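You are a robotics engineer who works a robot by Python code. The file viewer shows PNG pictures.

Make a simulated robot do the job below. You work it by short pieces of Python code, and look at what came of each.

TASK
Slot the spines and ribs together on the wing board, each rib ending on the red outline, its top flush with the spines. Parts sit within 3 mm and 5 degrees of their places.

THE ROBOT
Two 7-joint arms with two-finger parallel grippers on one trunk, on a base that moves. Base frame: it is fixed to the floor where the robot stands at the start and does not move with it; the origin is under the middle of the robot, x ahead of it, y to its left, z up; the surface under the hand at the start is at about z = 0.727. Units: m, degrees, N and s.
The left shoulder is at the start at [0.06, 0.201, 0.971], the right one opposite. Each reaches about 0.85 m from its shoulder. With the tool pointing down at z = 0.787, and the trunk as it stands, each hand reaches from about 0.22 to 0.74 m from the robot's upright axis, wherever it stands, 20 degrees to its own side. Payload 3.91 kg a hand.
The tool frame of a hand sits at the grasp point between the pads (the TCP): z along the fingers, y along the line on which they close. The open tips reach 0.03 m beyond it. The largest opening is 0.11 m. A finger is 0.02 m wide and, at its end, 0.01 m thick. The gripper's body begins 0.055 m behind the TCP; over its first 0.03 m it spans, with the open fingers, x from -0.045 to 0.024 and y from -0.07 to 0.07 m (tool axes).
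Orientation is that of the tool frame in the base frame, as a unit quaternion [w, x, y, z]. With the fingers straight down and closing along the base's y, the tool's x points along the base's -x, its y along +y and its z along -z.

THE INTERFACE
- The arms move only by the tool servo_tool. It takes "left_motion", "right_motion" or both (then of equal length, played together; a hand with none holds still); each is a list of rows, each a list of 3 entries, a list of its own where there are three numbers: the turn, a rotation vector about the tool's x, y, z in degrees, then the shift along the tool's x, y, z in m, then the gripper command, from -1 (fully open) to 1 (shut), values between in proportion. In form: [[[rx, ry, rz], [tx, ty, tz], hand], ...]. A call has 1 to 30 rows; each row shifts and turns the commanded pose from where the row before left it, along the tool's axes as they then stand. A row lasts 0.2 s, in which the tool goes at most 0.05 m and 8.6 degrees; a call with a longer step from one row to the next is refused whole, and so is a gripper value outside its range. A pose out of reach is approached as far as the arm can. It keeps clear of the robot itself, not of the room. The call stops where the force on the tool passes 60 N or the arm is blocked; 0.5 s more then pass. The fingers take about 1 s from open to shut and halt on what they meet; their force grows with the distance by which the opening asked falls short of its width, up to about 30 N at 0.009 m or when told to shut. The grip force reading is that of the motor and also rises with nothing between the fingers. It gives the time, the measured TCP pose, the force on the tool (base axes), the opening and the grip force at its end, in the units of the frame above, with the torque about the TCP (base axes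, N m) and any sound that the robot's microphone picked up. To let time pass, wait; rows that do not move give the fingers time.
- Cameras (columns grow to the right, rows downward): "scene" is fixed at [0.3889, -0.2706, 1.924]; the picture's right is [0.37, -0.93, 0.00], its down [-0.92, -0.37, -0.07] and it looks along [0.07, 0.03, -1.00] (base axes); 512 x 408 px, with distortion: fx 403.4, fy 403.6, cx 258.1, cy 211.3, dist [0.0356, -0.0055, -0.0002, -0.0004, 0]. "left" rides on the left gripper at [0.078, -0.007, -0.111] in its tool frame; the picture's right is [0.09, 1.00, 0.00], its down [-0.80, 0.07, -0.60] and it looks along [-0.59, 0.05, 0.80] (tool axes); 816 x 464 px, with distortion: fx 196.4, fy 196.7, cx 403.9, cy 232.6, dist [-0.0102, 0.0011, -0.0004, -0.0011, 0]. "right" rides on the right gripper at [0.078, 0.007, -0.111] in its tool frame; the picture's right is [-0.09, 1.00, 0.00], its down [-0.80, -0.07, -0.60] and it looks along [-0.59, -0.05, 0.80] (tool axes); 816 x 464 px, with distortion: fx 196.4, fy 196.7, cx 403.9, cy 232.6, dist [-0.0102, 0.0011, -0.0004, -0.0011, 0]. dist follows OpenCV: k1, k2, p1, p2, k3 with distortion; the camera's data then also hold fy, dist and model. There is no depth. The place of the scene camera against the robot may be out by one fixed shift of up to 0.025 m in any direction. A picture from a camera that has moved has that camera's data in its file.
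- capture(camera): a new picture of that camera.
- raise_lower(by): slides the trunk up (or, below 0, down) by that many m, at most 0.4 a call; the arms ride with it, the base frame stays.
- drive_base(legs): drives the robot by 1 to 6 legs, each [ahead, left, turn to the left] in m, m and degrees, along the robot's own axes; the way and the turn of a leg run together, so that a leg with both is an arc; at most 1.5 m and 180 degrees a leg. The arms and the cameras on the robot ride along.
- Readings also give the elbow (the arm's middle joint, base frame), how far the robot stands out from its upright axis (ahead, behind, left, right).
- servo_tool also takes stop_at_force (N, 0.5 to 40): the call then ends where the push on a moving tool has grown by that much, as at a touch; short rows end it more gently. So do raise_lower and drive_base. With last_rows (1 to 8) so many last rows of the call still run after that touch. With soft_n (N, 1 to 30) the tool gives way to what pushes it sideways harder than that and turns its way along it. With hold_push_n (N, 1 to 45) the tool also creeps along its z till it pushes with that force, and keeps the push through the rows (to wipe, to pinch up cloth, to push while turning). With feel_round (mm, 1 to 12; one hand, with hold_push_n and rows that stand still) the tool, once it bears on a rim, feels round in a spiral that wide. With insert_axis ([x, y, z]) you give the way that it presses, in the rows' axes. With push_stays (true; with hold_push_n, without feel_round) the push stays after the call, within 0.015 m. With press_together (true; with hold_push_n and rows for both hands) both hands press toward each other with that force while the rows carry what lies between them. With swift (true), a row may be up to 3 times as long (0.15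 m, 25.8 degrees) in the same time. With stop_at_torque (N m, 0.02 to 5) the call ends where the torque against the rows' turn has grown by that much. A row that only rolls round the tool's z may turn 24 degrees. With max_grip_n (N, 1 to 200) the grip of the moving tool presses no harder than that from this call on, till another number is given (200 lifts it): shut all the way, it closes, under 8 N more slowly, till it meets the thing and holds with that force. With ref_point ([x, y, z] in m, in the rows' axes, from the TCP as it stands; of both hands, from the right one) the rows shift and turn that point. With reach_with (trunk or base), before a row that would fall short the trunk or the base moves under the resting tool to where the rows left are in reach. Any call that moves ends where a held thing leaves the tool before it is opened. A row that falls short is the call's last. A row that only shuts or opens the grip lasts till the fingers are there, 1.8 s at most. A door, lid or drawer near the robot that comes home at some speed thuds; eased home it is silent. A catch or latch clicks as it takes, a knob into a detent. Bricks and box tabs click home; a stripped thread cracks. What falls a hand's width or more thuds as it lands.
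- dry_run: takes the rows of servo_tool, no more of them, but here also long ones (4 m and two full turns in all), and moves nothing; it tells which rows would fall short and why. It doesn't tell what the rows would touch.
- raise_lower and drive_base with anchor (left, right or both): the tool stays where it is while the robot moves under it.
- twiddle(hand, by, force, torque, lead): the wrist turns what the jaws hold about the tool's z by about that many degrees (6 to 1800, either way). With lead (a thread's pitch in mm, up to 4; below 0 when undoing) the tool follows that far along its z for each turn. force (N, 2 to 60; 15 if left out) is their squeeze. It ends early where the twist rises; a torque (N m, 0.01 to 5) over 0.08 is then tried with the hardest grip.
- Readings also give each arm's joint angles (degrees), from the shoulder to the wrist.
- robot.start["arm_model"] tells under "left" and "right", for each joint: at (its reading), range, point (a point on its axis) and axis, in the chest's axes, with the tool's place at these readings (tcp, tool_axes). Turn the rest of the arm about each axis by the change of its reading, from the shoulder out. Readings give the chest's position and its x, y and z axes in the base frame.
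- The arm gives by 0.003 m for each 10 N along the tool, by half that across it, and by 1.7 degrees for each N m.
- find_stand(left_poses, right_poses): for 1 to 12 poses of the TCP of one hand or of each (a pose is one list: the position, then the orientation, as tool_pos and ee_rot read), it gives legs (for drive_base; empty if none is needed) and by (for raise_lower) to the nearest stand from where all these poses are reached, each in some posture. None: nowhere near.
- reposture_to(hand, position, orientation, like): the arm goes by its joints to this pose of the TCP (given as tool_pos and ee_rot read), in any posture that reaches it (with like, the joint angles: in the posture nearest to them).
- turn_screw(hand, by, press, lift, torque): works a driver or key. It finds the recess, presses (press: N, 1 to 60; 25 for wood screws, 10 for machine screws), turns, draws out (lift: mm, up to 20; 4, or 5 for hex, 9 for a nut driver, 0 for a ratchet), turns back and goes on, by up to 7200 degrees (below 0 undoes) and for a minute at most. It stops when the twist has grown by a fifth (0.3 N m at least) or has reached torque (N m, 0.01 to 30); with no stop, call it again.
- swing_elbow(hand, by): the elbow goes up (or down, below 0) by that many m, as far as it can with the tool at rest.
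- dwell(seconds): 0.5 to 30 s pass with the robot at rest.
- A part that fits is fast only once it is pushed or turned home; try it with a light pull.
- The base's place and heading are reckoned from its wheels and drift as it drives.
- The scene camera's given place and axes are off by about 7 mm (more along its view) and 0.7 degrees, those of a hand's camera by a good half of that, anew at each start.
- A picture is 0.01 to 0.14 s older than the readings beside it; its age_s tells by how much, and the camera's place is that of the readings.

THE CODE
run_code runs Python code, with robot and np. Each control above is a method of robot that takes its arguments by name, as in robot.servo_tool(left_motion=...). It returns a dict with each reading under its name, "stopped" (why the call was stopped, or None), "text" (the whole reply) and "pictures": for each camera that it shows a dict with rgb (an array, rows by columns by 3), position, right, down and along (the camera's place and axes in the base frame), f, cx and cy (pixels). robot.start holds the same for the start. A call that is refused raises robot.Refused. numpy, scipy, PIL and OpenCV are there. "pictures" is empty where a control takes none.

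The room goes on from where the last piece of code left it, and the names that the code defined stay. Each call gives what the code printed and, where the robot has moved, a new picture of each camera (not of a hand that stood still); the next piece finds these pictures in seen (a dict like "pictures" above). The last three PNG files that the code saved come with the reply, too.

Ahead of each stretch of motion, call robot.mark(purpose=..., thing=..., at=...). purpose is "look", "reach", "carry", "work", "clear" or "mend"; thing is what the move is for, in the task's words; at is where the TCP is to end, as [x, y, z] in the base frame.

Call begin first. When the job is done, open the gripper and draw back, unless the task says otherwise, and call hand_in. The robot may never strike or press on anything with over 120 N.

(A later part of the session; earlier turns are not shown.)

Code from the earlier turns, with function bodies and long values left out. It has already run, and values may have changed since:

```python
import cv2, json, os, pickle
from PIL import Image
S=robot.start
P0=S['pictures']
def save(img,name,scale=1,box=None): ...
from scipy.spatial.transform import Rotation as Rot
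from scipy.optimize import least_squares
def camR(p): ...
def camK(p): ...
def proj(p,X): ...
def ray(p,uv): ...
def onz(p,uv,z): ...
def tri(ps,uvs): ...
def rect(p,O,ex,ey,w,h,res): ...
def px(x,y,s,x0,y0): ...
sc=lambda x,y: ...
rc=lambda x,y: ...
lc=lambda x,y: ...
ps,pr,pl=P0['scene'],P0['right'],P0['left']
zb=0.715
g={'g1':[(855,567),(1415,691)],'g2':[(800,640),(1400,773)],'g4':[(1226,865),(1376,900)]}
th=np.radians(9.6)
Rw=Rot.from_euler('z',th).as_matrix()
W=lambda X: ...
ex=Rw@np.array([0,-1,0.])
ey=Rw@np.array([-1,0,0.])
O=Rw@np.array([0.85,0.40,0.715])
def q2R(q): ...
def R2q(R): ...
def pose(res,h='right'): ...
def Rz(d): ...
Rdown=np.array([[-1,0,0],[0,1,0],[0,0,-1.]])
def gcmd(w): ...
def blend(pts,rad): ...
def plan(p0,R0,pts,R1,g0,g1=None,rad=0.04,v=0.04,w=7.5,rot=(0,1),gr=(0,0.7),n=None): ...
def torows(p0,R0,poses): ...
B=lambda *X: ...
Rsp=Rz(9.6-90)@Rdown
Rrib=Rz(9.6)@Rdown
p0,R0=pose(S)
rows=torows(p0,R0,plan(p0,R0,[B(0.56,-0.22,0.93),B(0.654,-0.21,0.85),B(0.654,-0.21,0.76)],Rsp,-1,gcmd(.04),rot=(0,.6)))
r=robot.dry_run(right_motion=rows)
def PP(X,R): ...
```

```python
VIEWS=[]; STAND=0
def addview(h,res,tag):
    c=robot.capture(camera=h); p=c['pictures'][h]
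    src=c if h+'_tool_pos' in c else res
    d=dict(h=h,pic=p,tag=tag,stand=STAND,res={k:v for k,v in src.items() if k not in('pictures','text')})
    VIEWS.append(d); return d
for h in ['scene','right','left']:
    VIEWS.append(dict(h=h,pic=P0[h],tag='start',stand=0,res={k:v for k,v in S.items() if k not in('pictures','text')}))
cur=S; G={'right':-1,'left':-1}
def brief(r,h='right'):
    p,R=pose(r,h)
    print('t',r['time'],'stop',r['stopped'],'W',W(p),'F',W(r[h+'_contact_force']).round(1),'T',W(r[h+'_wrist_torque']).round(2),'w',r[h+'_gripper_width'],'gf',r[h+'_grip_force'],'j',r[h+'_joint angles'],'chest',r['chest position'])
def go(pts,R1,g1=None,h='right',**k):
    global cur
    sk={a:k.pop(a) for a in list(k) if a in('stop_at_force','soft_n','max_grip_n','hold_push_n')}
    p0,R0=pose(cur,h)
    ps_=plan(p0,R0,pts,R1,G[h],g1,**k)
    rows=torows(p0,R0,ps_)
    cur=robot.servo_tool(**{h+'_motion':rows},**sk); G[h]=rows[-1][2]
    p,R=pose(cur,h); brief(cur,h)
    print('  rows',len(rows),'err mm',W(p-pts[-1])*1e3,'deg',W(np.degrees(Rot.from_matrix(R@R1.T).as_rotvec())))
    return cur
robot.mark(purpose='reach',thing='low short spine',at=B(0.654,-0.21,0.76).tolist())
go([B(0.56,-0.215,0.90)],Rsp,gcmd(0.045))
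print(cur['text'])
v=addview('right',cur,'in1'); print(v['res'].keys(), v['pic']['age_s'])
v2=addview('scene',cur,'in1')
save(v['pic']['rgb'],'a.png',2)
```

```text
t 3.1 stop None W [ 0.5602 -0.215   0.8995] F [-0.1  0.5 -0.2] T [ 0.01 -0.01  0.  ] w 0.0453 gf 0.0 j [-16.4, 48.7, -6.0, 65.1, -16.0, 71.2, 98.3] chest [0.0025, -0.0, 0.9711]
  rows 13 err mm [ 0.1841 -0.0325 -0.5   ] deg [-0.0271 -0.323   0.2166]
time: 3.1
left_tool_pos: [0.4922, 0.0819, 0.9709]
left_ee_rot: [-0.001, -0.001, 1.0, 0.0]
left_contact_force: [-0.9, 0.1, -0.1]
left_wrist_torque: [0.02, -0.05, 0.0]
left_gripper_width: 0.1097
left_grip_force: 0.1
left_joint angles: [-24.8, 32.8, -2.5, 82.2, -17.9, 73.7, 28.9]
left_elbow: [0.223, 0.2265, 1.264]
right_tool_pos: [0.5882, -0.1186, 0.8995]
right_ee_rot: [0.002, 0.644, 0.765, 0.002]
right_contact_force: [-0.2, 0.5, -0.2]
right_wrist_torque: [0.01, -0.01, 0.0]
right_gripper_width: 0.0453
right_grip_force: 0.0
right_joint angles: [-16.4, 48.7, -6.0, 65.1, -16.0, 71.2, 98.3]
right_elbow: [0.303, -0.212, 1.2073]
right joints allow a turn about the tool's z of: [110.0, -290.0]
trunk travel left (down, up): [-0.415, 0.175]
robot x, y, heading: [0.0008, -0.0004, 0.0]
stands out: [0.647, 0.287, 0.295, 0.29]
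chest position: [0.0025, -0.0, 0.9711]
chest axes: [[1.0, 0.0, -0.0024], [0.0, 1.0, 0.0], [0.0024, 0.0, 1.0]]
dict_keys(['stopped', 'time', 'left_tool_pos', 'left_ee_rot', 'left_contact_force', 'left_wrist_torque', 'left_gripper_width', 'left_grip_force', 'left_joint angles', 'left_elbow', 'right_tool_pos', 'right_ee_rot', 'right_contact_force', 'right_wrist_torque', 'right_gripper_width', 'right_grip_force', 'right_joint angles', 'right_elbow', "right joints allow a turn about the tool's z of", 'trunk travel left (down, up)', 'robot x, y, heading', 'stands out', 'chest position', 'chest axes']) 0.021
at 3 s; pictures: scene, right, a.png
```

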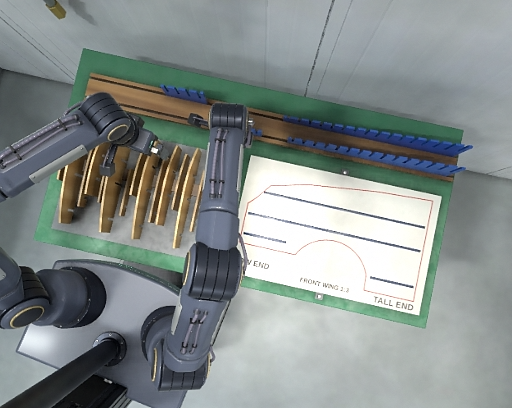

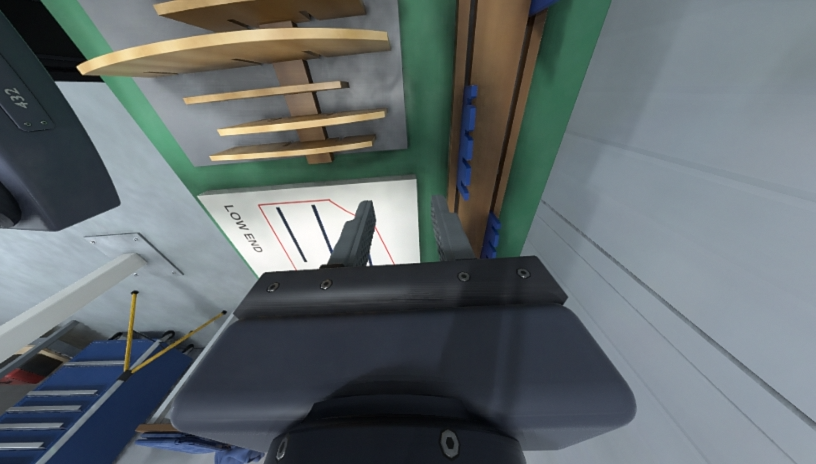

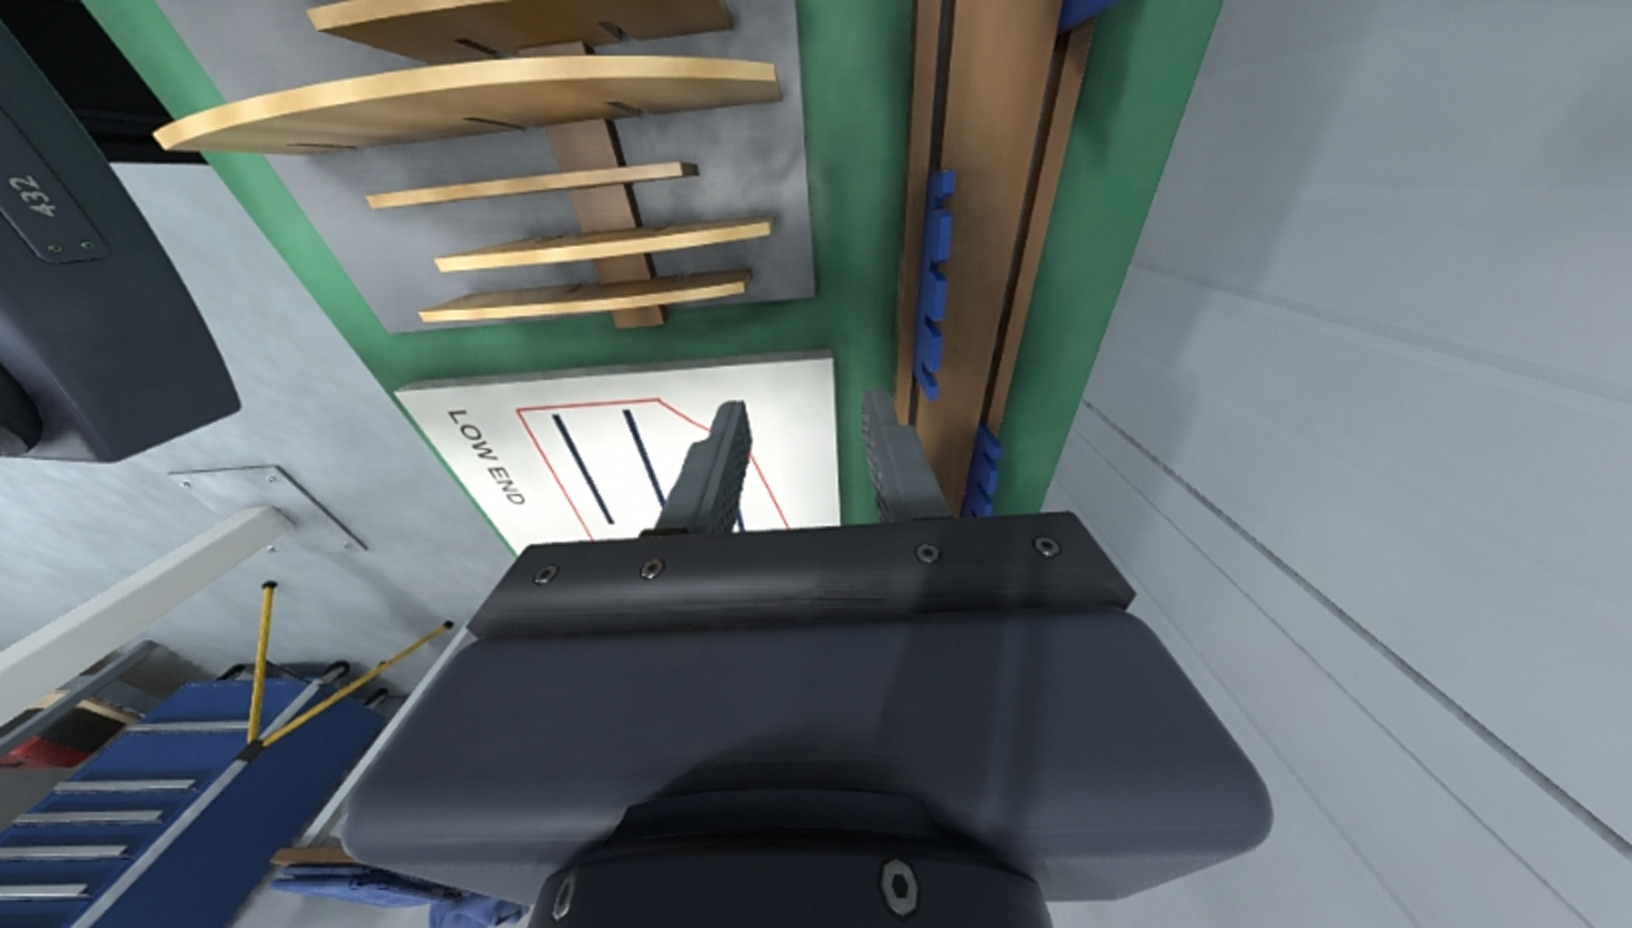

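```python
def corr(p,c,st=None):
    """camera dict with mount correction c (rotvec, shift in camera axes) and stand correction st (dx,dy,dyaw about pivot)"""
    R=camR(p); q=dict(p)
    pos=p['position']+R.T@np.asarray(c[3:6]); R2=Rot.from_rotvec(c[:3]).as_matrix().T@R
    if st is not None:
        Q=Rot.from_rotvec([0,0,st[2]]).as_matrix(); piv=np.array([0.5,-0.3,0])
        pos=Q@(pos-piv)+piv+np.array([st[0],st[1],0]); R2=R2@Q.T
    q['position']=pos; q['right'],q['down'],q['along']=R2; return q
def toW(p):
    q=dict(p); q['position']=W(p['position']); q['right'],q['down'],q['along']=camR(p)@Rw; return q
c2=lambda x,y:px(x,y,2,0,0)
OBS={0:{k:sc(*v) for k,v in dict(bFL=(808,438),bFR=(1476,582),bNR=(1396,998),nose=(797,607),o2=(878,544),oFR=(1446,598),oNR=(1378,949),aR=(1205,910),aL=(964,786),g1L=(855,567),g1R=(1415,691),g2L=(800,640),g2R=(1400,773),g4L=(1226,865),g4R=(1376,900),g3R=(930,742)).items()},
1:{k:rc(*v) for k,v in dict(bNL=(674,161),bFL=(718,526),bNR=(68,354),oNL=(665,301),nose=(683,424),o2=(643,487),aL=(484,349),aR=(243,348),oNR=(120,385),g3L=(661,337),g3R=(529,371),g4L=(264,392),g4R=(160,420),g2L=(672,399),g2R=(235,501),g1L=(653,466),g1R=(277,546)).items()},
2:{k:lc(*v) for k,v in dict(bFL=(691,478),bFR=(80,522),oNL=(444,42),aL=(157,75),nose=(571,293),o2=(551,395),oFR=(85,502),g3L=(471,116),g3R=(265,140),g2L=(534,243),g1L=(551,361)).items()},
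3:{k:c2(*v) for k,v in dict(bNL=(395,393),bFL=(833,357),oNL=(517,410),nose=(659,400),g3L=(556,415),g3R=(611,523),g2L=(627,410)).items()}}
names=sorted({k for o in OBS.values() for k in o})
x0=[]
for n in names:
    i=[i for i in (1,0,2) if n in OBS[i]][0]; x0+=list(W(onz(VIEWS[i]['pic'],OBS[i][n],0.715))[:2])
CI={'scene':0,'right':1,'left':2}
PRI={'scene':np.array([.008]*3+[.015]*3),'right':np.array([.005]*3+[.003]*3),'left':np.array([.005]*3+[.003]*3)}
def f(x):
    C=x[:18].reshape(3,6); z=x[18]; Q=dict(zip(names,x[19:].reshape(-1,2))); r=[]
    for i,o in OBS.items():
        p=toW(corr(VIEWS[i]['pic'],C[CI[VIEWS[i]['h']]]))
        r.append(((proj(p,[[*Q[k],z] for k in o])-np.array(list(o.values())))/0.35).ravel())
    for h,i in CI.items(): r.append(C[i]/PRI[h])
    return np.concatenate(r)
s=least_squares(f,np.r_[np.zeros(18),0.715,x0],loss='soft_l1',x_scale=0.001)
CAL={h:s.x[6*i:6*i+6] for h,i in CI.items()}
print(CAL,s.x[18],np.std(s.fun)); Q=dict(zip(names,s.x[19:].reshape(-1,2)))
for k in Q: print(k,Q[k])
cam=lambda i:toW(corr(VIEWS[i]['pic'],CAL[VIEWS[i]['h']]))
p=cam(3)
for z in (0.8,0.78,0.76): print('chest top corner',z,Rw@onz(p,c2(108,461),z))
for z in (0.7,0.68,0.66,0.64,0.6): print('chest bottom corner',z,Rw@onz(p,c2(240,408),z),Rw@onz(p,c2(150,280),z),Rw@onz(p,c2(0,30),z))
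print('leg',onz(p,c2(270,515),0), 'table edge',onz(p,c2(300,280),0.70))
print(tri([cam(0),cam(3)],[sc(678,1020),c2(108,461)]))
save(VIEWS[3]['pic']['rgb'],'a.png',6,(420,60,540,270))
```

```text
{'scene': array([ 0.0017, -0.0074,  0.0053, -0.0027,  0.0066,  0.0218]), 'right': array([-0.0011, -0.0024, -0.0038,  0.0014, -0.0033,  0.0004]), 'left': array([ 0.0047,  0.0018,  0.0036, -0.0018, -0.0002, -0.0075])} 0.7226146903272894 0.7171028756018374
aL [ 0.317  -0.4335]
aR [ 0.2602 -0.6476]
bFL [ 0.5768 -0.2451]
bFR [ 0.5722 -0.8173]
bNL [ 0.2272 -0.2443]
bNR [ 0.2234 -0.8112]
g1L [ 0.4768 -0.307 ]
g1R [ 0.4731 -0.7818]
g2L [ 0.4072 -0.2749]
g2R [ 0.4031 -0.7823]
g3L [ 0.347  -0.2743]
g3R [ 0.3462 -0.3998]
g4L [ 0.3003 -0.6577]
g4R [ 0.2984 -0.7819]
nose [ 0.4361 -0.2678]
o2 [ 0.5003 -0.3221]
oFR [ 0.555  -0.7917]
oNL [ 0.318  -0.2672]
oNR [ 0.2593 -0.79  ]
chest top corner 0.8 [ 0.1325 -0.2258  0.8   ]
chest top corner 0.78 [ 0.0891 -0.244   0.78  ]
chest top corner 0.76 [ 0.0458 -0.2622  0.76  ]
chest bottom corner 0.7 [ 0.0927 -0.2433  0.7   ] [ 0.108  -0.1367  0.7   ] [ 0.142  -0.0095  0.7   ]
chest bottom corner 0.68 [ 0.0608 -0.2567  0.68  ] [ 0.0772 -0.1432  0.68  ] [ 0.1134 -0.0077  0.68  ]
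chest bottom corner 0.66 [ 0.029  -0.2701  0.66  ] [ 0.0463 -0.1497  0.66  ] [ 0.0848 -0.0059  0.66  ]
chest bottom corner 0.64 [-0.0029 -0.2835  0.64  ] [ 0.0155 -0.1561  0.64  ] [ 0.0561 -0.0041  0.64  ]
chest bottom corner 0.6 [-0.0665 -0.3103  0.6   ] [-0.0462 -0.1691  0.6   ] [-0.0011 -0.0006  0.6   ]
leg [-1.4243 -0.9366  0.    ] table edge [ 0.1941 -0.1624  0.7   ]
(array([ 0.0977, -0.2465,  0.8013]), [array([-1.07,  0.11]), array([3.26, 1.45])])
at 3 s; pictures: a.png
```

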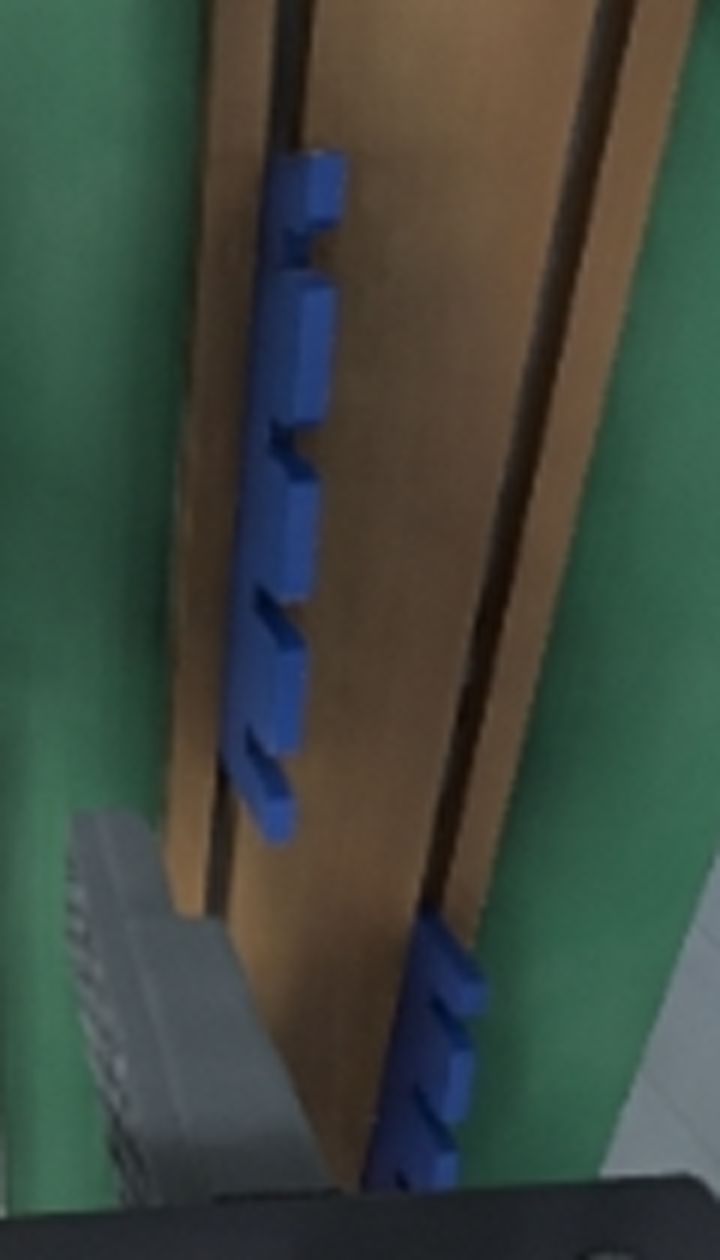

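```python
s1=lambda x,y:px(x,y,6.5,210,100); a6=lambda x,y:px(x,y,6,420,60)
print(tri([cam(0),cam(3)],[s1(68,155),a6(326,153)]))
print(tri([cam(0),cam(3)],[s1(338,205),a6(275,842)]))
print('rail near groove')
for z in (0.72,0.725,0.73):
    print(z,onz(cam(3),a6(295,20),z),onz(cam(3),a6(215,890),z),onz(cam(0),sc(360,261),z),onz(cam(0),sc(900,381),z))
# side view of the spine on its plane
for i,nm in ((3,'a.png'),):
    im=rect(cam(i),[0.641,-0.10,0.80],[0,-1,0],[0,0,-1],0.2,0.1,0.0002); Image.fromarray(im).save(nm)
save(VIEWS[2]['pic']['rgb'],'b.png',5,(200,195,460,275))
```

```text
(array([ 0.6484, -0.1375,  0.7262]), [array([-0.  ,  0.06]), array([ 0.15, -0.03])])
(array([ 0.6418, -0.2649,  0.7629]), [array([ 0.01, -0.04]), array([-0.09, -0.  ])])
rail near groove
0.72 [ 0.6418 -0.117   0.72  ] [ 0.6399 -0.3015  0.72  ] [0.6457 0.1604 0.72  ] [ 0.641  -0.3114  0.72  ]
0.725 [ 0.6406 -0.1172  0.725 ] [ 0.6386 -0.2986  0.725 ] [0.6444 0.1583 0.725 ] [ 0.6397 -0.3114  0.725 ]
0.73 [ 0.6393 -0.1175  0.73  ] [ 0.6373 -0.2957  0.73  ] [0.643  0.1563 0.73  ] [ 0.6384 -0.3115  0.73  ]
at 3 s; pictures: a.png, b.png
```

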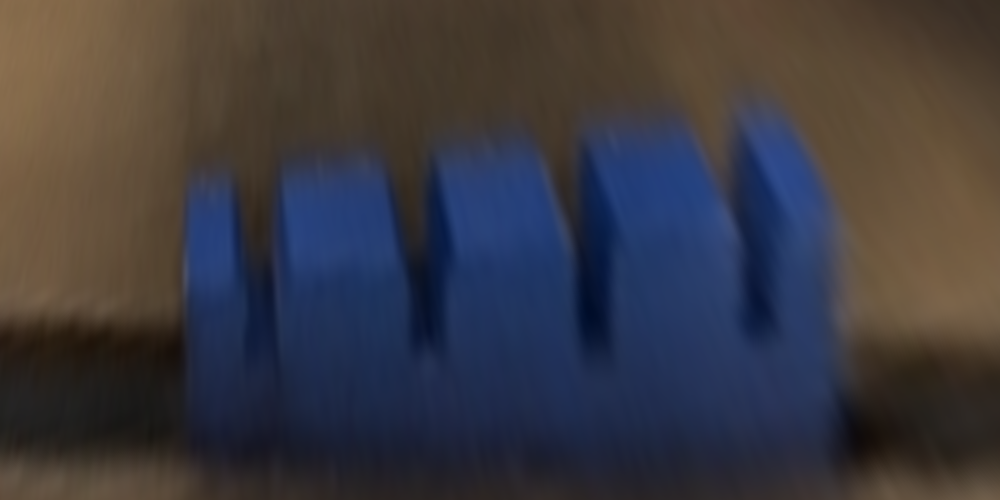

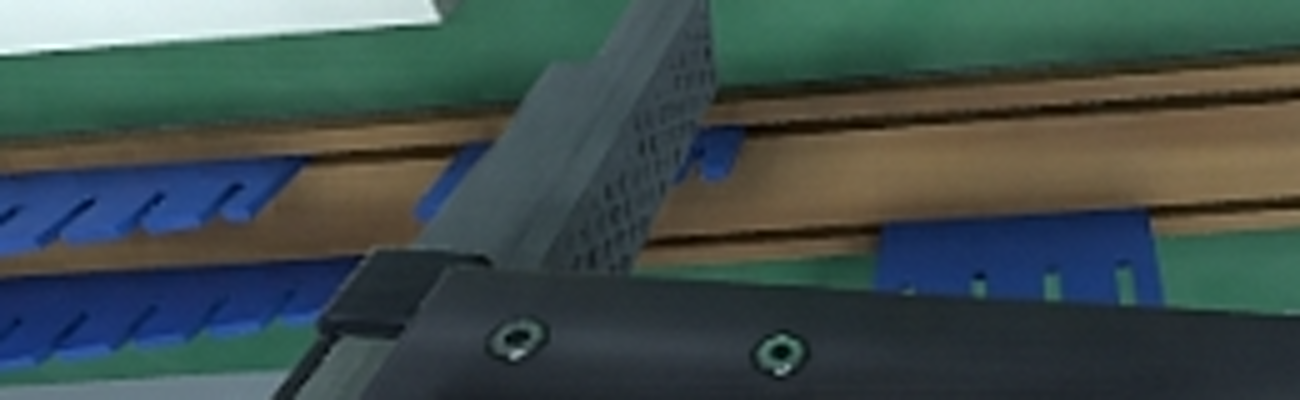

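```python
Rsp=Rz(9.1-90)@Rdown
go([B(0.640,-0.201,0.86),B(0.640,-0.201,0.812)],Rsp,gcmd(0.035),rad=0.05)
print(cur['pictures'].keys())
v=addview('right',cur,'hover_s3'); 
save(v['pic']['rgb'],'a.png',4,(220,0,620,290))
for d in VIEWS:
    if d['h']=='right':
        p,R=pose(d['res']); print(camR(d['pic'])@R, R.T@(d['pic']['position']-p))
```

```text
t 5.2 stop None W [ 0.6383 -0.2015  0.8144] F [ 0.7  0.9 -0.5] T [-0.05  0.01  0.  ] w 0.0352 gf 0.1 j [-13.2, 70.6, -6.1, 39.0, -14.4, 74.8, 96.1] chest [0.0028, 0.0001, 0.9711]
  rows 5 err mm [-1.6607 -0.4765  2.4   ] deg [0.0878 0.0736 0.1447]
dict_keys([])
[[-0.0867  0.9962 -0.0017]
 [-0.8013 -0.0707 -0.594 ]
 [-0.5919 -0.0501  0.8045]] [ 0.077   0.0062 -0.1095]
[[-0.0881  0.9961  0.0018]
 [-0.8018 -0.0698 -0.5935]
 [-0.5911 -0.0537  0.8048]] [ 0.079   0.0068 -0.1102]
[[-0.0889  0.996  -0.0011]
 [-0.8012 -0.0722 -0.5941]
 [-0.5918 -0.0519  0.8044]] [ 0.0801  0.007  -0.1083]
at 5 s; pictures: scene, right, a.png
```

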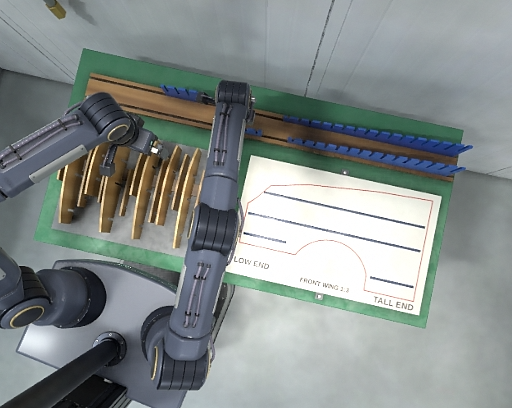

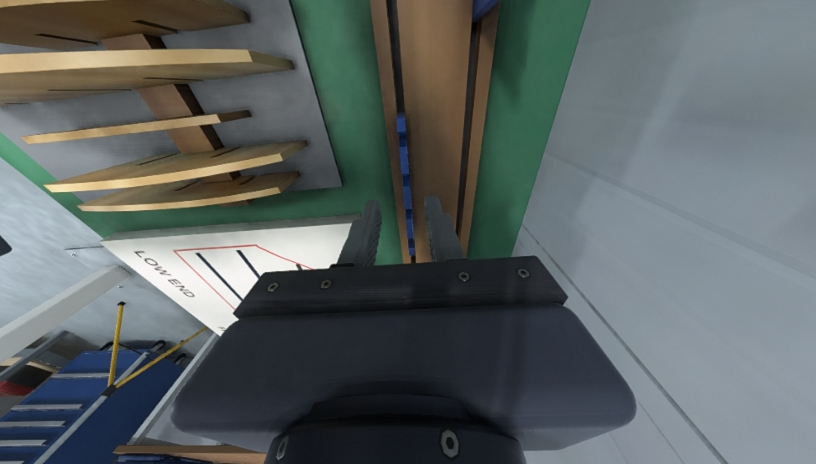

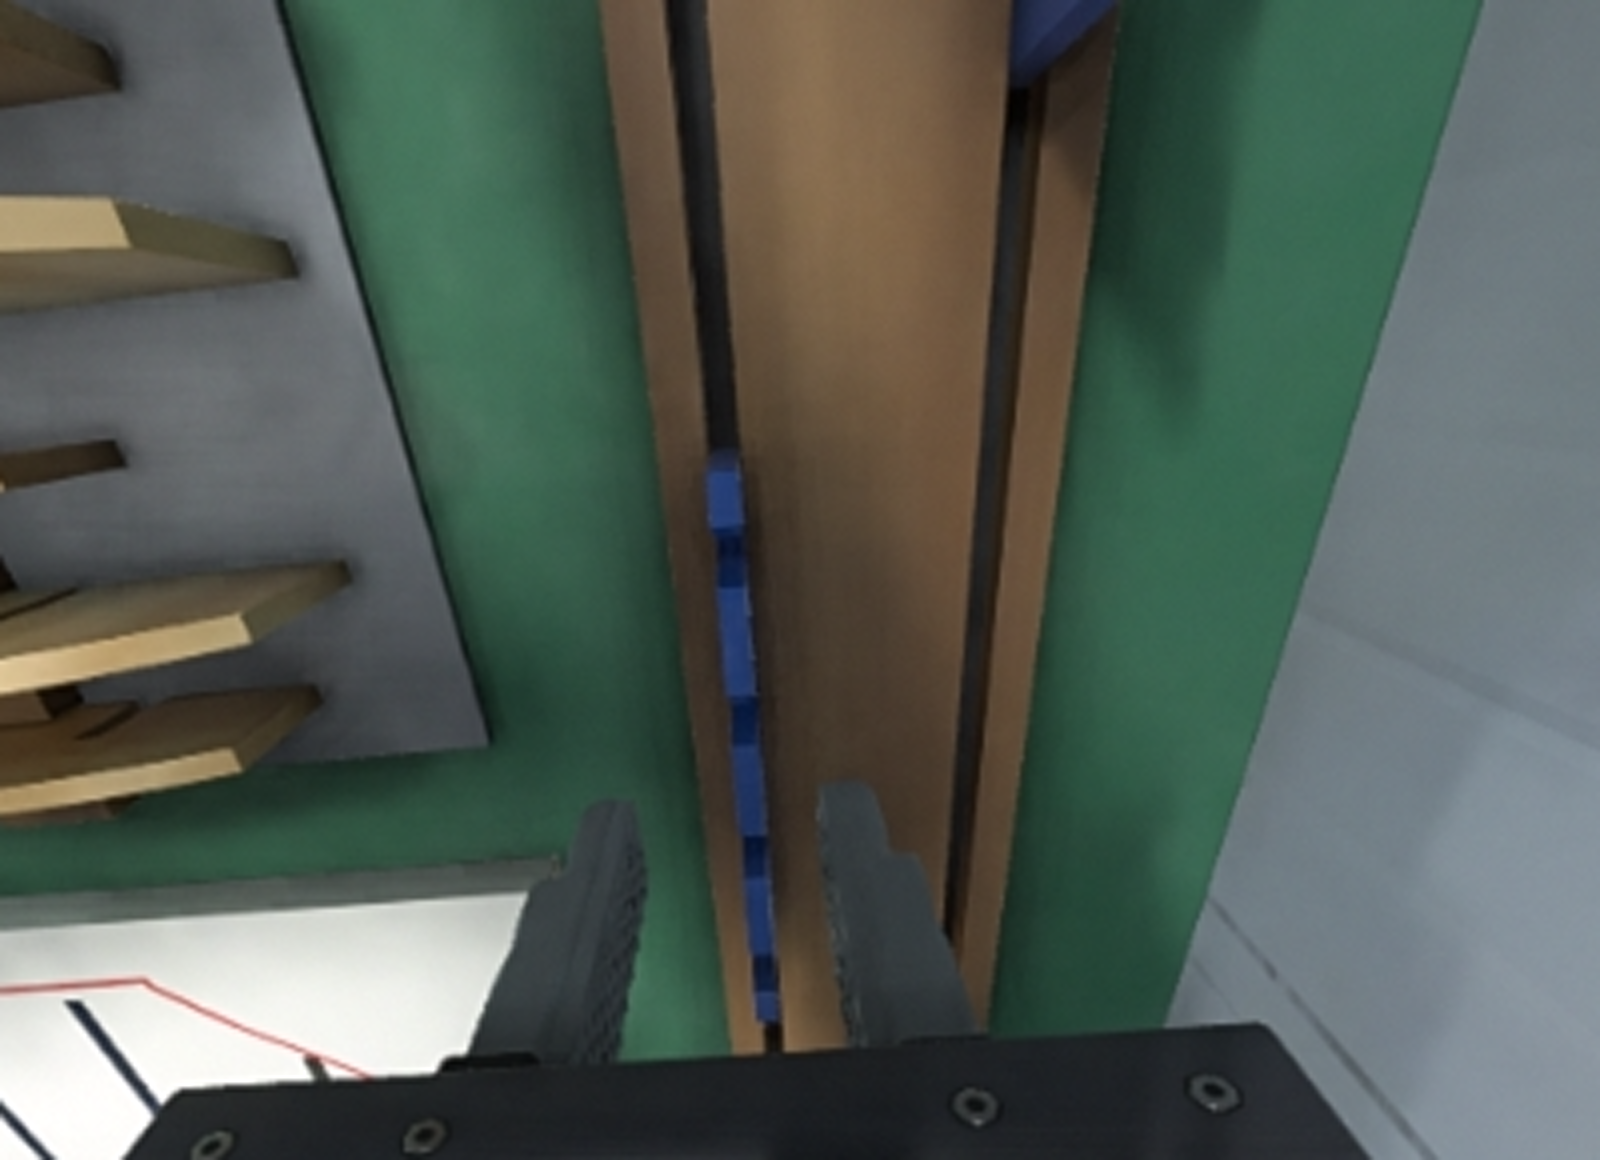

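```python
AM=S['arm_model']
def fk(h,q,res=None):
    m=AM[h]; R=np.eye(3); t=np.zeros(3)
    for a0,a,pt,ax in zip(m['at'],q,m['point'],m['axis']):
        ax=np.array(ax)/np.linalg.norm(ax); Ri=Rot.from_rotvec(ax*np.radians(a-a0)).as_matrix(); ti=np.array(pt)-Ri@np.array(pt)
        t=R@ti+t; R=R@Ri
    p=R@np.array(m['tcp'])+t; Rt=R@np.array(m['tool_axes']).T
    if res is not None:
        C=np.array(res['chest axes']).T; p=C@p+np.array(res['chest position']); Rt=C@Rt
    return p,Rt
print(cur['right_tool_pos'],cur['right_ee_rot'],cur['right_joint angles'])
for d in VIEWS:
    if d['h']=='right':
        r=d['res']; print(d['tag'],r['time'],r['right_tool_pos'],r['right_ee_rot'],r['right_joint angles'],fk('right',r['right_joint angles'],r)[0],d['pic']['position'])
for i in range(3):
    c=robot.capture(camera='right'); print(c['time'],c['right_tool_pos'],c['right_ee_rot'],c['left_tool_pos'],c['pictures']['right']['position'],c['pictures']['right']['along'],c['right_contact_force'],np.abs(c['pictures']['right']['rgb'].astype(float)-v['pic']['rgb']).mean())
print(seen['right']['position'],seen['right']['along'])
```

```text
[0.663, -0.0922, 0.8144] [-0.001, 0.648, 0.762, 0.0] [-13.2, 70.6, -6.1, 39.0, -14.4, 74.8, 96.1]
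start 0.0 [0.3595, -0.2631, 1.0214] [-0.001, 0.0, 1.0, 0.0] [-2.0, -0.5, 3.8, 104.7, -20.3, 78.6, 10.3] [ 0.3591 -0.262   1.0212] [ 0.2827 -0.2569  1.1311]
in1 3.1 [0.5882, -0.1186, 0.8995] [0.002, 0.644, 0.765, 0.002] [-16.4, 48.7, -6.0, 65.1, -16.0, 71.2, 98.3] [ 0.5866 -0.1185  0.9007] [ 0.5808 -0.0397  1.0097]
hover_s3 5.2 [0.663, -0.0922, 0.8144] [-0.001, 0.648, 0.762, 0.0] [-13.2, 70.6, -6.1, 39.0, -14.4, 74.8, 96.1] [ 0.6624 -0.0914  0.8148] [ 0.6572 -0.0122  0.9228]
Traceback (most recent call last):
  File "code9", line 17, in <module>
    c=robot.capture(camera='right'); print(c['time'],c['right_tool_pos'],c['right_ee_rot'],c['left_tool_pos'],c['pictures']['right']['position'],c['pictures']['right']['along'],c['right_contact_force'],np.abs(c['pictures']['right']['rgb'].astype(float)-v['pic']['rgb']).mean())
                                           ~^^^^^^^^
KeyError: 'time'
at 5 s; pictures: none, as the robot has not moved
```

```python
for i in range(4):
    c=robot.capture(camera='right'); print(c.keys(),c['text'],c['pictures']['right']['position'],c['pictures']['right']['along'],np.abs(c['pictures']['right']['rgb'].astype(float)-v['pic']['rgb']).mean())
print(seen['right']['position'],seen['right']['along'],v['pic']['along'])
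r=robot.dry_run(right_motion=[[[0,0,0],[0,0,0.01],0]]); print(r['text'])
```

```text
dict_keys(['stopped', 'text', 'taken', 'pictures']) taken [ 0.6572 -0.0122  0.9228] [ 0.0426 -0.5914 -0.8052] 1.6134617280820374
dict_keys(['stopped', 'text', 'taken', 'pictures']) taken [ 0.6572 -0.0122  0.9228] [ 0.0426 -0.5914 -0.8052] 14.762359667286455
dict_keys(['stopped', 'text', 'taken', 'pictures']) taken [ 0.6572 -0.0122  0.9228] [ 0.0426 -0.5914 -0.8052] 5.124349398523777
dict_keys(['stopped', 'text', 'taken', 'pictures']) taken [ 0.6572 -0.0122  0.9228] [ 0.0426 -0.5914 -0.8052] 6.2561300921230565
[ 0.6572 -0.0122  0.9228] [ 0.0426 -0.5914 -0.8052] [ 0.0426 -0.5914 -0.8052]
every row is in reach
at 5 s; pictures: scene
```

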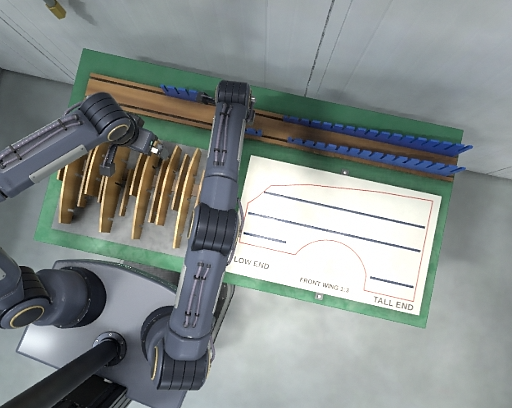

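```python
src=r'''
from scipy.ndimage import map_coordinates
from scipy.sparse import lil_matrix
def rz2(a): c,s=np.cos(a),np.sin(a); return np.array([[c,-s,0],[s,c,0],[0,0,1.]])
BP=np.array([0.40,-0.53,0])
def b2w(M,X): return (np.asarray(X,float)-BP)@rz2(M['bpsi']).T+BP+np.array([0,0,M['zb']])
def w2b(M,X): return (np.asarray(X,float)-BP-np.array([0,0,M['zb']]))@rz2(M['bpsi'])+BP
def segs(M):
    s={}; h=lambda x,a,b:([x,a,0],[x,b,0]); v=lambda y,a,b:([a,y,0],[b,y,0])
    s['g1']=('g',)+h(M['g1'],M['g1L'],M['gR']); s['g2']=('g',)+h(M['g2'],M['g2L'],M['gR'])
    s['g3']=('g',)+h(M['g3'],M['g2L'],M['g3R']); s['g4']=('g',)+h(M['g4'],M['g4L'],M['gR'])
    s['oNL']=('r',)+h(M['ox1'],M['oyl'],-0.430); s['oNR']=('r',)+h(M['ox2'],-0.650,M['oyr'])
    s['oL']=('r',)+v(M['oyl'],M['ox1'],0.433); s['oR']=('r',)+v(M['oyr'],M['ox2'],0.555)
    s['bN']=('e',)+h(M['xn'],M['yl'],M['yr']); s['bF']=('e',)+h(M['xf'],M['yr'],M['yl'])
    s['bL']=('e',)+v(M['yl'],M['xf'],M['xn']); s['bR']=('e',)+v(M['yr'],M['xn'],M['xf'])
    return {k:(t,b2w(M,a),b2w(M,b)) for k,(t,a,b) in s.items()}
def arch(M,t): return b2w(M,np.stack([M['acx']+M['ar']*np.cos(t),M['acy']+M['ar']*np.sin(t),0*t],-1))
def viewcam(M,i):
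    d=VIEWS[i]; h=d['h']; c=np.array([M['c%s%d'%(h,k)] for k in range(6)])
    p=corr(d['pic'],c)
    if 'v%d_0'%i in M: p=corr(p,np.array([M['v%d_%d'%(i,k)] for k in range(6)]))
    p=toW(p); st=d['stand']
    if st>0 and h!='scene': p=corr(p,np.zeros(6),[M['s%d_%d'%(st,k)] for k in range(3)])
    return p
def handmask(d):
    m=np.ones(d['pic']['rgb'].shape[:2],np.uint8)
    if d['h']=='scene': return m
    poly=[(255,266),(540,252),(572,298),(645,410),(645,464),(165,464),(165,410),(228,312)] if d['h']=='right' else [(262,244),(548,259),(562,300),(612,375),(612,464),(215,464),(215,360),(250,280)]
    cv2.fillPoly(m,[np.array(poly,np.int32)],0)
    p,R=pose(d['res'],d['h']); w=d['res'][d['h']+'_gripper_width']/2
    for s in(1,-1):
        X=np.array([[x,s*(w+y),z] for x in(-.014,.014) for y,z in((-.004,.034),(.013,.034),(-.004,-.06),(.026,-.06),(.02,.012))])@R.T+p
        cv2.fillConvexPoly(m,cv2.convexHull(proj(d['pic'],X).round().astype(np.int32)),0)
    return m
def prof(img,uv,nr,tg,s):
    P=uv[None,None]+s[:,None,None]*nr+np.array([-1,0,1.])[None,:,None]*tg
    return np.stack([map_coordinates(img[...,c],[P[...,1],P[...,0]],order=1,mode='nearest').mean(1) for c in range(3)],-1)
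def cross(s,y,lev,i0,step):
    i=i0
    while 0<=i+step<len(y):
        if (y[i]-lev)*(y[i+step]-lev)<=0 and y[i]!=y[i+step]: return s[i]+(s[i+step]-s[i])*(lev-y[i])/(y[i+step]-y[i])
        i+=step
def iswhite(c): return c.min()>95 and (c.max()-c.min())<0.2*c.max()
def detect(img,mask,p,X,T,typ,srch):
    uv=proj(p,X); H,Wd=mask.shape
    if (X-p['position'])@p['along']<0.03 or not(6<uv[0]<Wd-7 and 6<uv[1]<H-7): return
    tg=proj(p,X+T*1e-3)-uv; tg/=np.linalg.norm(tg); N=np.cross([0,0,1.],T); dn=proj(p,X+N*1e-3)-uv
    nr=np.array([-tg[1],tg[0]]); k=dn@nr
    if k<0: nr=-nr;k=-k
    hw={'g':3.7*k,'r':1.0*k,'e':0}[typ]; L=srch+hw+2.5
    for q in(uv+nr*L,uv-nr*L,uv):
        if not(0<=q[0]<Wd-1 and 0<=q[1]<H-1) or not mask[int(round(q[1])),int(round(q[0]))]: return
    s=np.arange(-L,L+.01,.2); c=prof(img,uv,nr,tg,s)
    if typ=='e':
        a,b=c[:5].mean(0),c[-5:].mean(0)   # +normal side is the board (white)
        y=c[:,0]
        if not iswhite(b) or b[0]-a[0]<45 or a[0]>a[1]+4 or a[2]>a[1]+15: return
        gq=np.gradient(y); gq[np.abs(s)>srch]=0; i=np.argmax(gq)
        if i<9 or i>len(s)-10: return
        lo,hi=y[i-9],y[i+9]
        if hi-lo<35: return
        o=cross(s,y,(lo+hi)/2,i+9,-1)
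        return None if o is None else (uv+o*nr,nr,0)
    a,b=c[:3].mean(0),c[-3:].mean(0)
    if not(iswhite(a) and iswhite(b)) or abs(a[1]-b[1])>35: return
    y=c[:,1]/np.linspace(a[1],b[1],len(s)); i=np.argmin(y)
    if y[i]>(0.7 if typ=='g' else 0.88): return
    if typ=='r' and c[i,0]/max(a[0],1)-c[i,1]/a[1]<0.06: return
    lev=(1+y[i])/2 if typ=='r' else (0.6+0.4*y[i])
    l=cross(s,y,lev,0,1); r=cross(s,y,lev,len(s)-1,-1)
    if l is None or r is None or r-l>2*hw*1.3+2.5: return
    return uv+(l+r)/2*nr,nr,(r-l)/k
def measure(M,i,srch=3,skip=()):
    d=VIEWS[i]; p=viewcam(M,i); img=d['pic']['rgb'].astype(np.float32); mask=handmask(d); out=[]
    for k,(typ,a,b) in segs(M).items():
        if k in skip: continue
        L=np.linalg.norm(b-a); T=(b-a)/L; last=None
        for t in np.arange(0.008,L-0.008,0.002):
            X=a+T*t; uv=proj(p,X)
            if last is not None and np.linalg.norm(uv-last)<4: continue
            last=uv; o=detect(img,mask,p,X,T,typ,srch)
            if o: out.append((k,t/L,o[0],o[1],o[2]))
    last=None
    for t in np.radians(np.arange(-62,62,1.)):
        X=arch(M,t); uv=proj(p,X)
        if last is not None and np.linalg.norm(uv-last)<4: continue
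        last=uv; T=arch(M,t+1e-3)-X; o=detect(img,mask,p,X,T/np.linalg.norm(T),'r',srch)
        if o: out.append(('arch',t,o[0],o[1],o[2]))
    d['meas']=out; return out
def addpars(M,i):
    if VIEWS[i]['h']!='scene':
        for k in range(6): M.setdefault('v%d_%d'%(i,k),0.)
    st=VIEWS[i]['stand']
    if st>0:
        for k in range(3): M.setdefault('s%d_%d'%(st,k),0.)
NAMED={'g1L':('g1','g1L'),'g1R':('g1','gR'),'g2L':('g2','g2L'),'g2R':('g2','gR'),'g3L':('g3','g2L'),'g3R':('g3','g3R'),'g4L':('g4','g4L'),'g4R':('g4','gR'),'oNL':('ox1','oyl'),'oNR':('ox2','oyr'),'bNL':('xn','yl'),'bFL':('xf','yl'),'bNR':('xn','yr'),'bFR':('xf','yr')}
def point(M,k):
    if k in NAMED: return b2w(M,[M[NAMED[k][0]],M[NAMED[k][1]],0])
    return np.array([M[k+'_x'],M[k+'_y'],M[k+'_z'] if k+'_z' in M else M['zb']])
def vres(M,i,sg):
    d=VIEWS[i]; p=viewcam(M,i); r=[]
    ms=d.get('meas',[])
    if ms:
        if d.get('_id')!=id(ms):
            d['_id']=id(ms); d['_k']=np.array([m[0] for m in ms]); d['_t']=np.array([m[1] for m in ms]); d['_uv']=np.array([m[2] for m in ms]); d['_n']=np.array([m[3] for m in ms])
            d['_w']=np.array([1/(0.8 if m[0][0]=='b' else 0.35) for m in ms]); d['_ix']={k:np.where(d['_k']==k)[0] for k in set(d['_k'])}
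        X=np.zeros((len(ms),3))
        for k,ix in d['_ix'].items():
            t=d['_t'][ix]; X[ix]=arch(M,t) if k=='arch' else sg[k][1]+t[:,None]*(sg[k][2]-sg[k][1])
        r.append(((proj(p,X)-d['_uv'])*d['_n']).sum(1)*d['_w'])
    o=OBS.get(i,{})
    if o: r.append(((proj(p,[point(M,k) for k in o])-np.array(list(o.values())))/0.4).ravel())
    return np.concatenate(r) if r else np.zeros(0)
def prior(k):
    if k[0]=='c' and k[1:-1] in PRI: return PRI[k[1:-1]][int(k[-1])]
    if k[0]=='v' and k[1].isdigit(): return VPRI[int(k[-1])]
    if k[0]=='s' and k[1].isdigit(): return 0.03
VPRI=[0.0012]*3+[0.0007]*3
def solve(M,ids,free=None,verbose=True):
    keys=[k for k in M if not(k[0]=='v' and k[1].isdigit() and int(k[1:].split('_')[0]) not in ids)] if free is None else list(free)
    pk=[(j,prior(k)) for j,k in enumerate(keys) if prior(k)]; pj=np.array([a for a,b in pk],int); pv=np.array([b for a,b in pk])
    x=np.array([M[k] for k in keys],float); x00=x.copy()
    def mk(x): N=dict(M); N.update(zip(keys,x)); return N
    for it in range(8):
        N=mk(x); sg=segs(N); r0=[vres(N,i,sg) for i in ids]; off=np.r_[0,np.cumsum([len(r) for r in r0])]; r=np.concatenate(r0)
        J=np.zeros((len(r),len(keys)))
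        for j,k in enumerate(keys):
            N2=dict(N); N2[k]+=1e-6
            own=int(k[1:].split('_')[0]) if k[0]=='v' and k[1].isdigit() else None
            sg2=sg if prior(k) else segs(N2)
            for a,i in enumerate(ids):
                if own is not None and i!=own: continue
                if k[0]=='c' and k[1:-1] in PRI and VIEWS[i]['h']!=k[1:-1]: continue
                J[off[a]:off[a+1],j]=(vres(N2,i,sg2)-r0[a])/1e-6
        w=1/(1+(r/2)**2); H=J.T@(J*w[:,None]); g=J.T@(w*r)
        H[pj,pj]+=1/pv**2; g[pj]+=x[pj]/pv**2; H+=np.eye(len(x))*100
        dx=-np.linalg.solve(H,g); x=x+dx
        if np.abs(dx).max()<1e-5: break
    M.update(zip(keys,x)); sd=dict(zip(keys,np.sqrt(np.diag(np.linalg.inv(H)))))
    if verbose:
        sg=segs(M)
        for i in ids:
            r=vres(M,i,sg); print(i,VIEWS[i]['h'],VIEWS[i]['tag'],'n',len(r),'mad %.2f'%(np.median(np.abs(r))*1.48 if len(r) else 0),np.round([M.get('v%d_%d'%(i,k),0)*1e3 for k in range(6)],1))
    return sd
def showM(M,sd):
    print(' '.join('%s=%.4f(%.1f)'%(k,M[k],sd.get(k,0)*1e3) for k in M if not(k[0]=='v' and k[1].isdigit())))
def overlay(M,i,name,scale=2,box=None,extra=(),lines=()):
    d=VIEWS[i]; p=viewcam(M,i); a=d['pic']['rgb']; x0=y0=0
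    if box: x0,y0,x1,y1=box; a=a[y0:y1,x0:x1]
    a=cv2.resize(np.ascontiguousarray(a),None,fx=scale,fy=scale,interpolation=cv2.INTER_CUBIC)
    T=lambda uv:tuple(np.round(((np.array(uv)-[x0,y0]+.5)*scale-.5)*16).astype(int).clip(-10**7,10**7).tolist())
    for m in d.get('meas',[]): cv2.circle(a,T(m[2]),20,(0,255,0),-1,cv2.LINE_AA,4)
    for X in extra: cv2.circle(a,T(proj(p,X)),30,(255,0,255),-1,cv2.LINE_AA,4)
    for L in lines:
        L=np.array(L); ok=(L-p['position'])@p['along']>0.02; uv=proj(p,L)
        for j in range(len(L)-1):
            if ok[j] and ok[j+1]: cv2.line(a,T(uv[j]),T(uv[j+1]),(255,0,255),1,cv2.LINE_AA,4)
    Image.fromarray(a).save(name)
'''
exec(src)
M=dict(bpsi=-0.008,zb=0.7226,g1=0.475,g2=0.405,g3=0.345,g4=0.300,g1L=-0.3065,g2L=-0.275,gR=-0.782,g3R=-0.400,g4L=-0.658,ox1=0.316,ox2=0.261,oyl=-0.2675,oyr=-0.791,xn=0.2253,xf=0.5745,yl=-0.245,yr=-0.814,acx=0.265,acy=-0.539,ar=0.115)
for h in CAL:
    for k in range(6): M['c%s%d'%(h,k)]=CAL[h][k]
for k in Q:
    if k not in NAMED: M[k+'_x'],M[k+'_y']=Q[k]
print([(i,d['h'],d['tag']) for i,d in enumerate(VIEWS)])
a4=lambda x,y:px(x,y,4,220,0)
OBS[5]={'nose':a4(146,981),'g2L':a4(74,1001),'oNL':np.array([175,250.5])}
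for i in range(len(VIEWS)): addpars(M,i)
ids=list(range(len(VIEWS)))
sd=solve(M,ids)
for s_ in (5,2.5):
    for i in ids: measure(M,i,s_)
    sd=solve(M,ids)
showM(M,sd)
overlay(M,1,'a.png',4,(140,60,480,290)); overlay(M,5,'b.png',4,(90,200,380,350)); overlay(M,4,'c.png',5,(230,140,460,330))
```

```text
[(0, 'scene', 'start'), (1, 'right', 'start'), (2, 'left', 'start'), (3, 'right', 'in1'), (4, 'scene', 'in1'), (5, 'right', 'hover_s3')]
0 scene start n 32 mad 0.44 [0. 0. 0. 0. 0. 0.]
1 right start n 34 mad 0.38 [-0.2 -0.2 -0.8 -0.   0.1  0. ]
2 left start n 22 mad 0.61 [ 0.2 -0.   0.1 -0.1 -0.1 -0.3]
3 right in1 n 14 mad 0.81 [ 0.3 -0.   0.6  0.  -0.3  0.1]
4 scene in1 n 0 mad 0.00 [0. 0. 0. 0. 0. 0.]
5 right hover_s3 n 6 mad 0.64 [-0.1 -0.   0.   0.2  0.1 -0. ]
0 scene start n 280 mad 0.16 [0. 0. 0. 0. 0. 0.]
1 right start n 281 mad 0.23 [-0.5 -0.4 -0.1  0.   0.2 -0.2]
2 left start n 288 mad 0.19 [ 0.2  0.2  0.3 -0.1 -0.  -0.3]
3 right in1 n 124 mad 0.16 [ 0.5  0.1  0.2  0.1 -0.4  0.1]
4 scene in1 n 259 mad 0.16 [0. 0. 0. 0. 0. 0.]
5 right hover_s3 n 124 mad 0.20 [ 0.1  0.1 -0.3 -0.   0.   0.2]
0 scene start n 306 mad 0.16 [0. 0. 0. 0. 0. 0.]
1 right start n 312 mad 0.20 [-0.4 -0.3  0.   0.   0.2 -0.1]
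2 left start n 297 mad 0.19 [ 0.2  0.2  0.3 -0.1 -0.  -0.3]
3 right in1 n 130 mad 0.17 [ 0.5  0.1  0.2  0.1 -0.3  0.1]
4 scene in1 n 291 mad 0.17 [0. 0. 0. 0. 0. 0.]
5 right hover_s3 n 130 mad 0.20 [ 0.   0.1 -0.4  0.  -0.   0.1]
bpsi=-0.0060(2.9) zb=0.7208(2.6) g1=0.4760(0.9) g2=0.4062(1.0) g3=0.3462(1.1) g4=0.3012(1.2) g1L=-0.3067(1.0) g2L=-0.2749(1.0) gR=-0.7827(1.8) g3R=-0.4002(0.9) g4L=-0.6584(1.5) ox1=0.3172(1.2) ox2=0.2615(1.3) oyl=-0.2678(0.9) oyr=-0.7914(1.8) xn=0.2262(1.4) xf=0.5760(0.9) yl=-0.2443(1.0) yr=-0.8143(1.9) acx=0.2662(1.4) acy=-0.5379(1.0) ar=0.1149(0.6) cscene0=-0.0000(3.2) cscene1=-0.0048(3.5) cscene2=0.0028(2.9) cscene3=-0.0049(4.2) cscene4=0.0045(4.0) cscene5=0.0242(4.0) cright0=0.0018(1.5) cright1=-0.0032(2.0) cright2=-0.0029(2.4) cright3=0.0026(1.1) cright4=-0.0027(1.8) cright5=0.0026(1.9) cleft0=0.0036(2.0) cleft1=0.0026(2.1) cleft2=0.0048(2.6) cleft3=-0.0023(1.8) cleft4=-0.0003(1.8) cleft5=-0.0061(2.0) aL_x=0.3177(1.1) aL_y=-0.4335(1.1) aR_x=0.2612(1.6) aR_y=-0.6479(1.6) nose_x=0.4373(0.9) nose_y=-0.2682(1.0) o2_x=0.5011(1.0) o2_y=-0.3223(1.0) oFR_x=0.5560(1.6) oFR_y=-0.7921(2.1)
at 5 s; pictures: a.png, b.png, c.png
```

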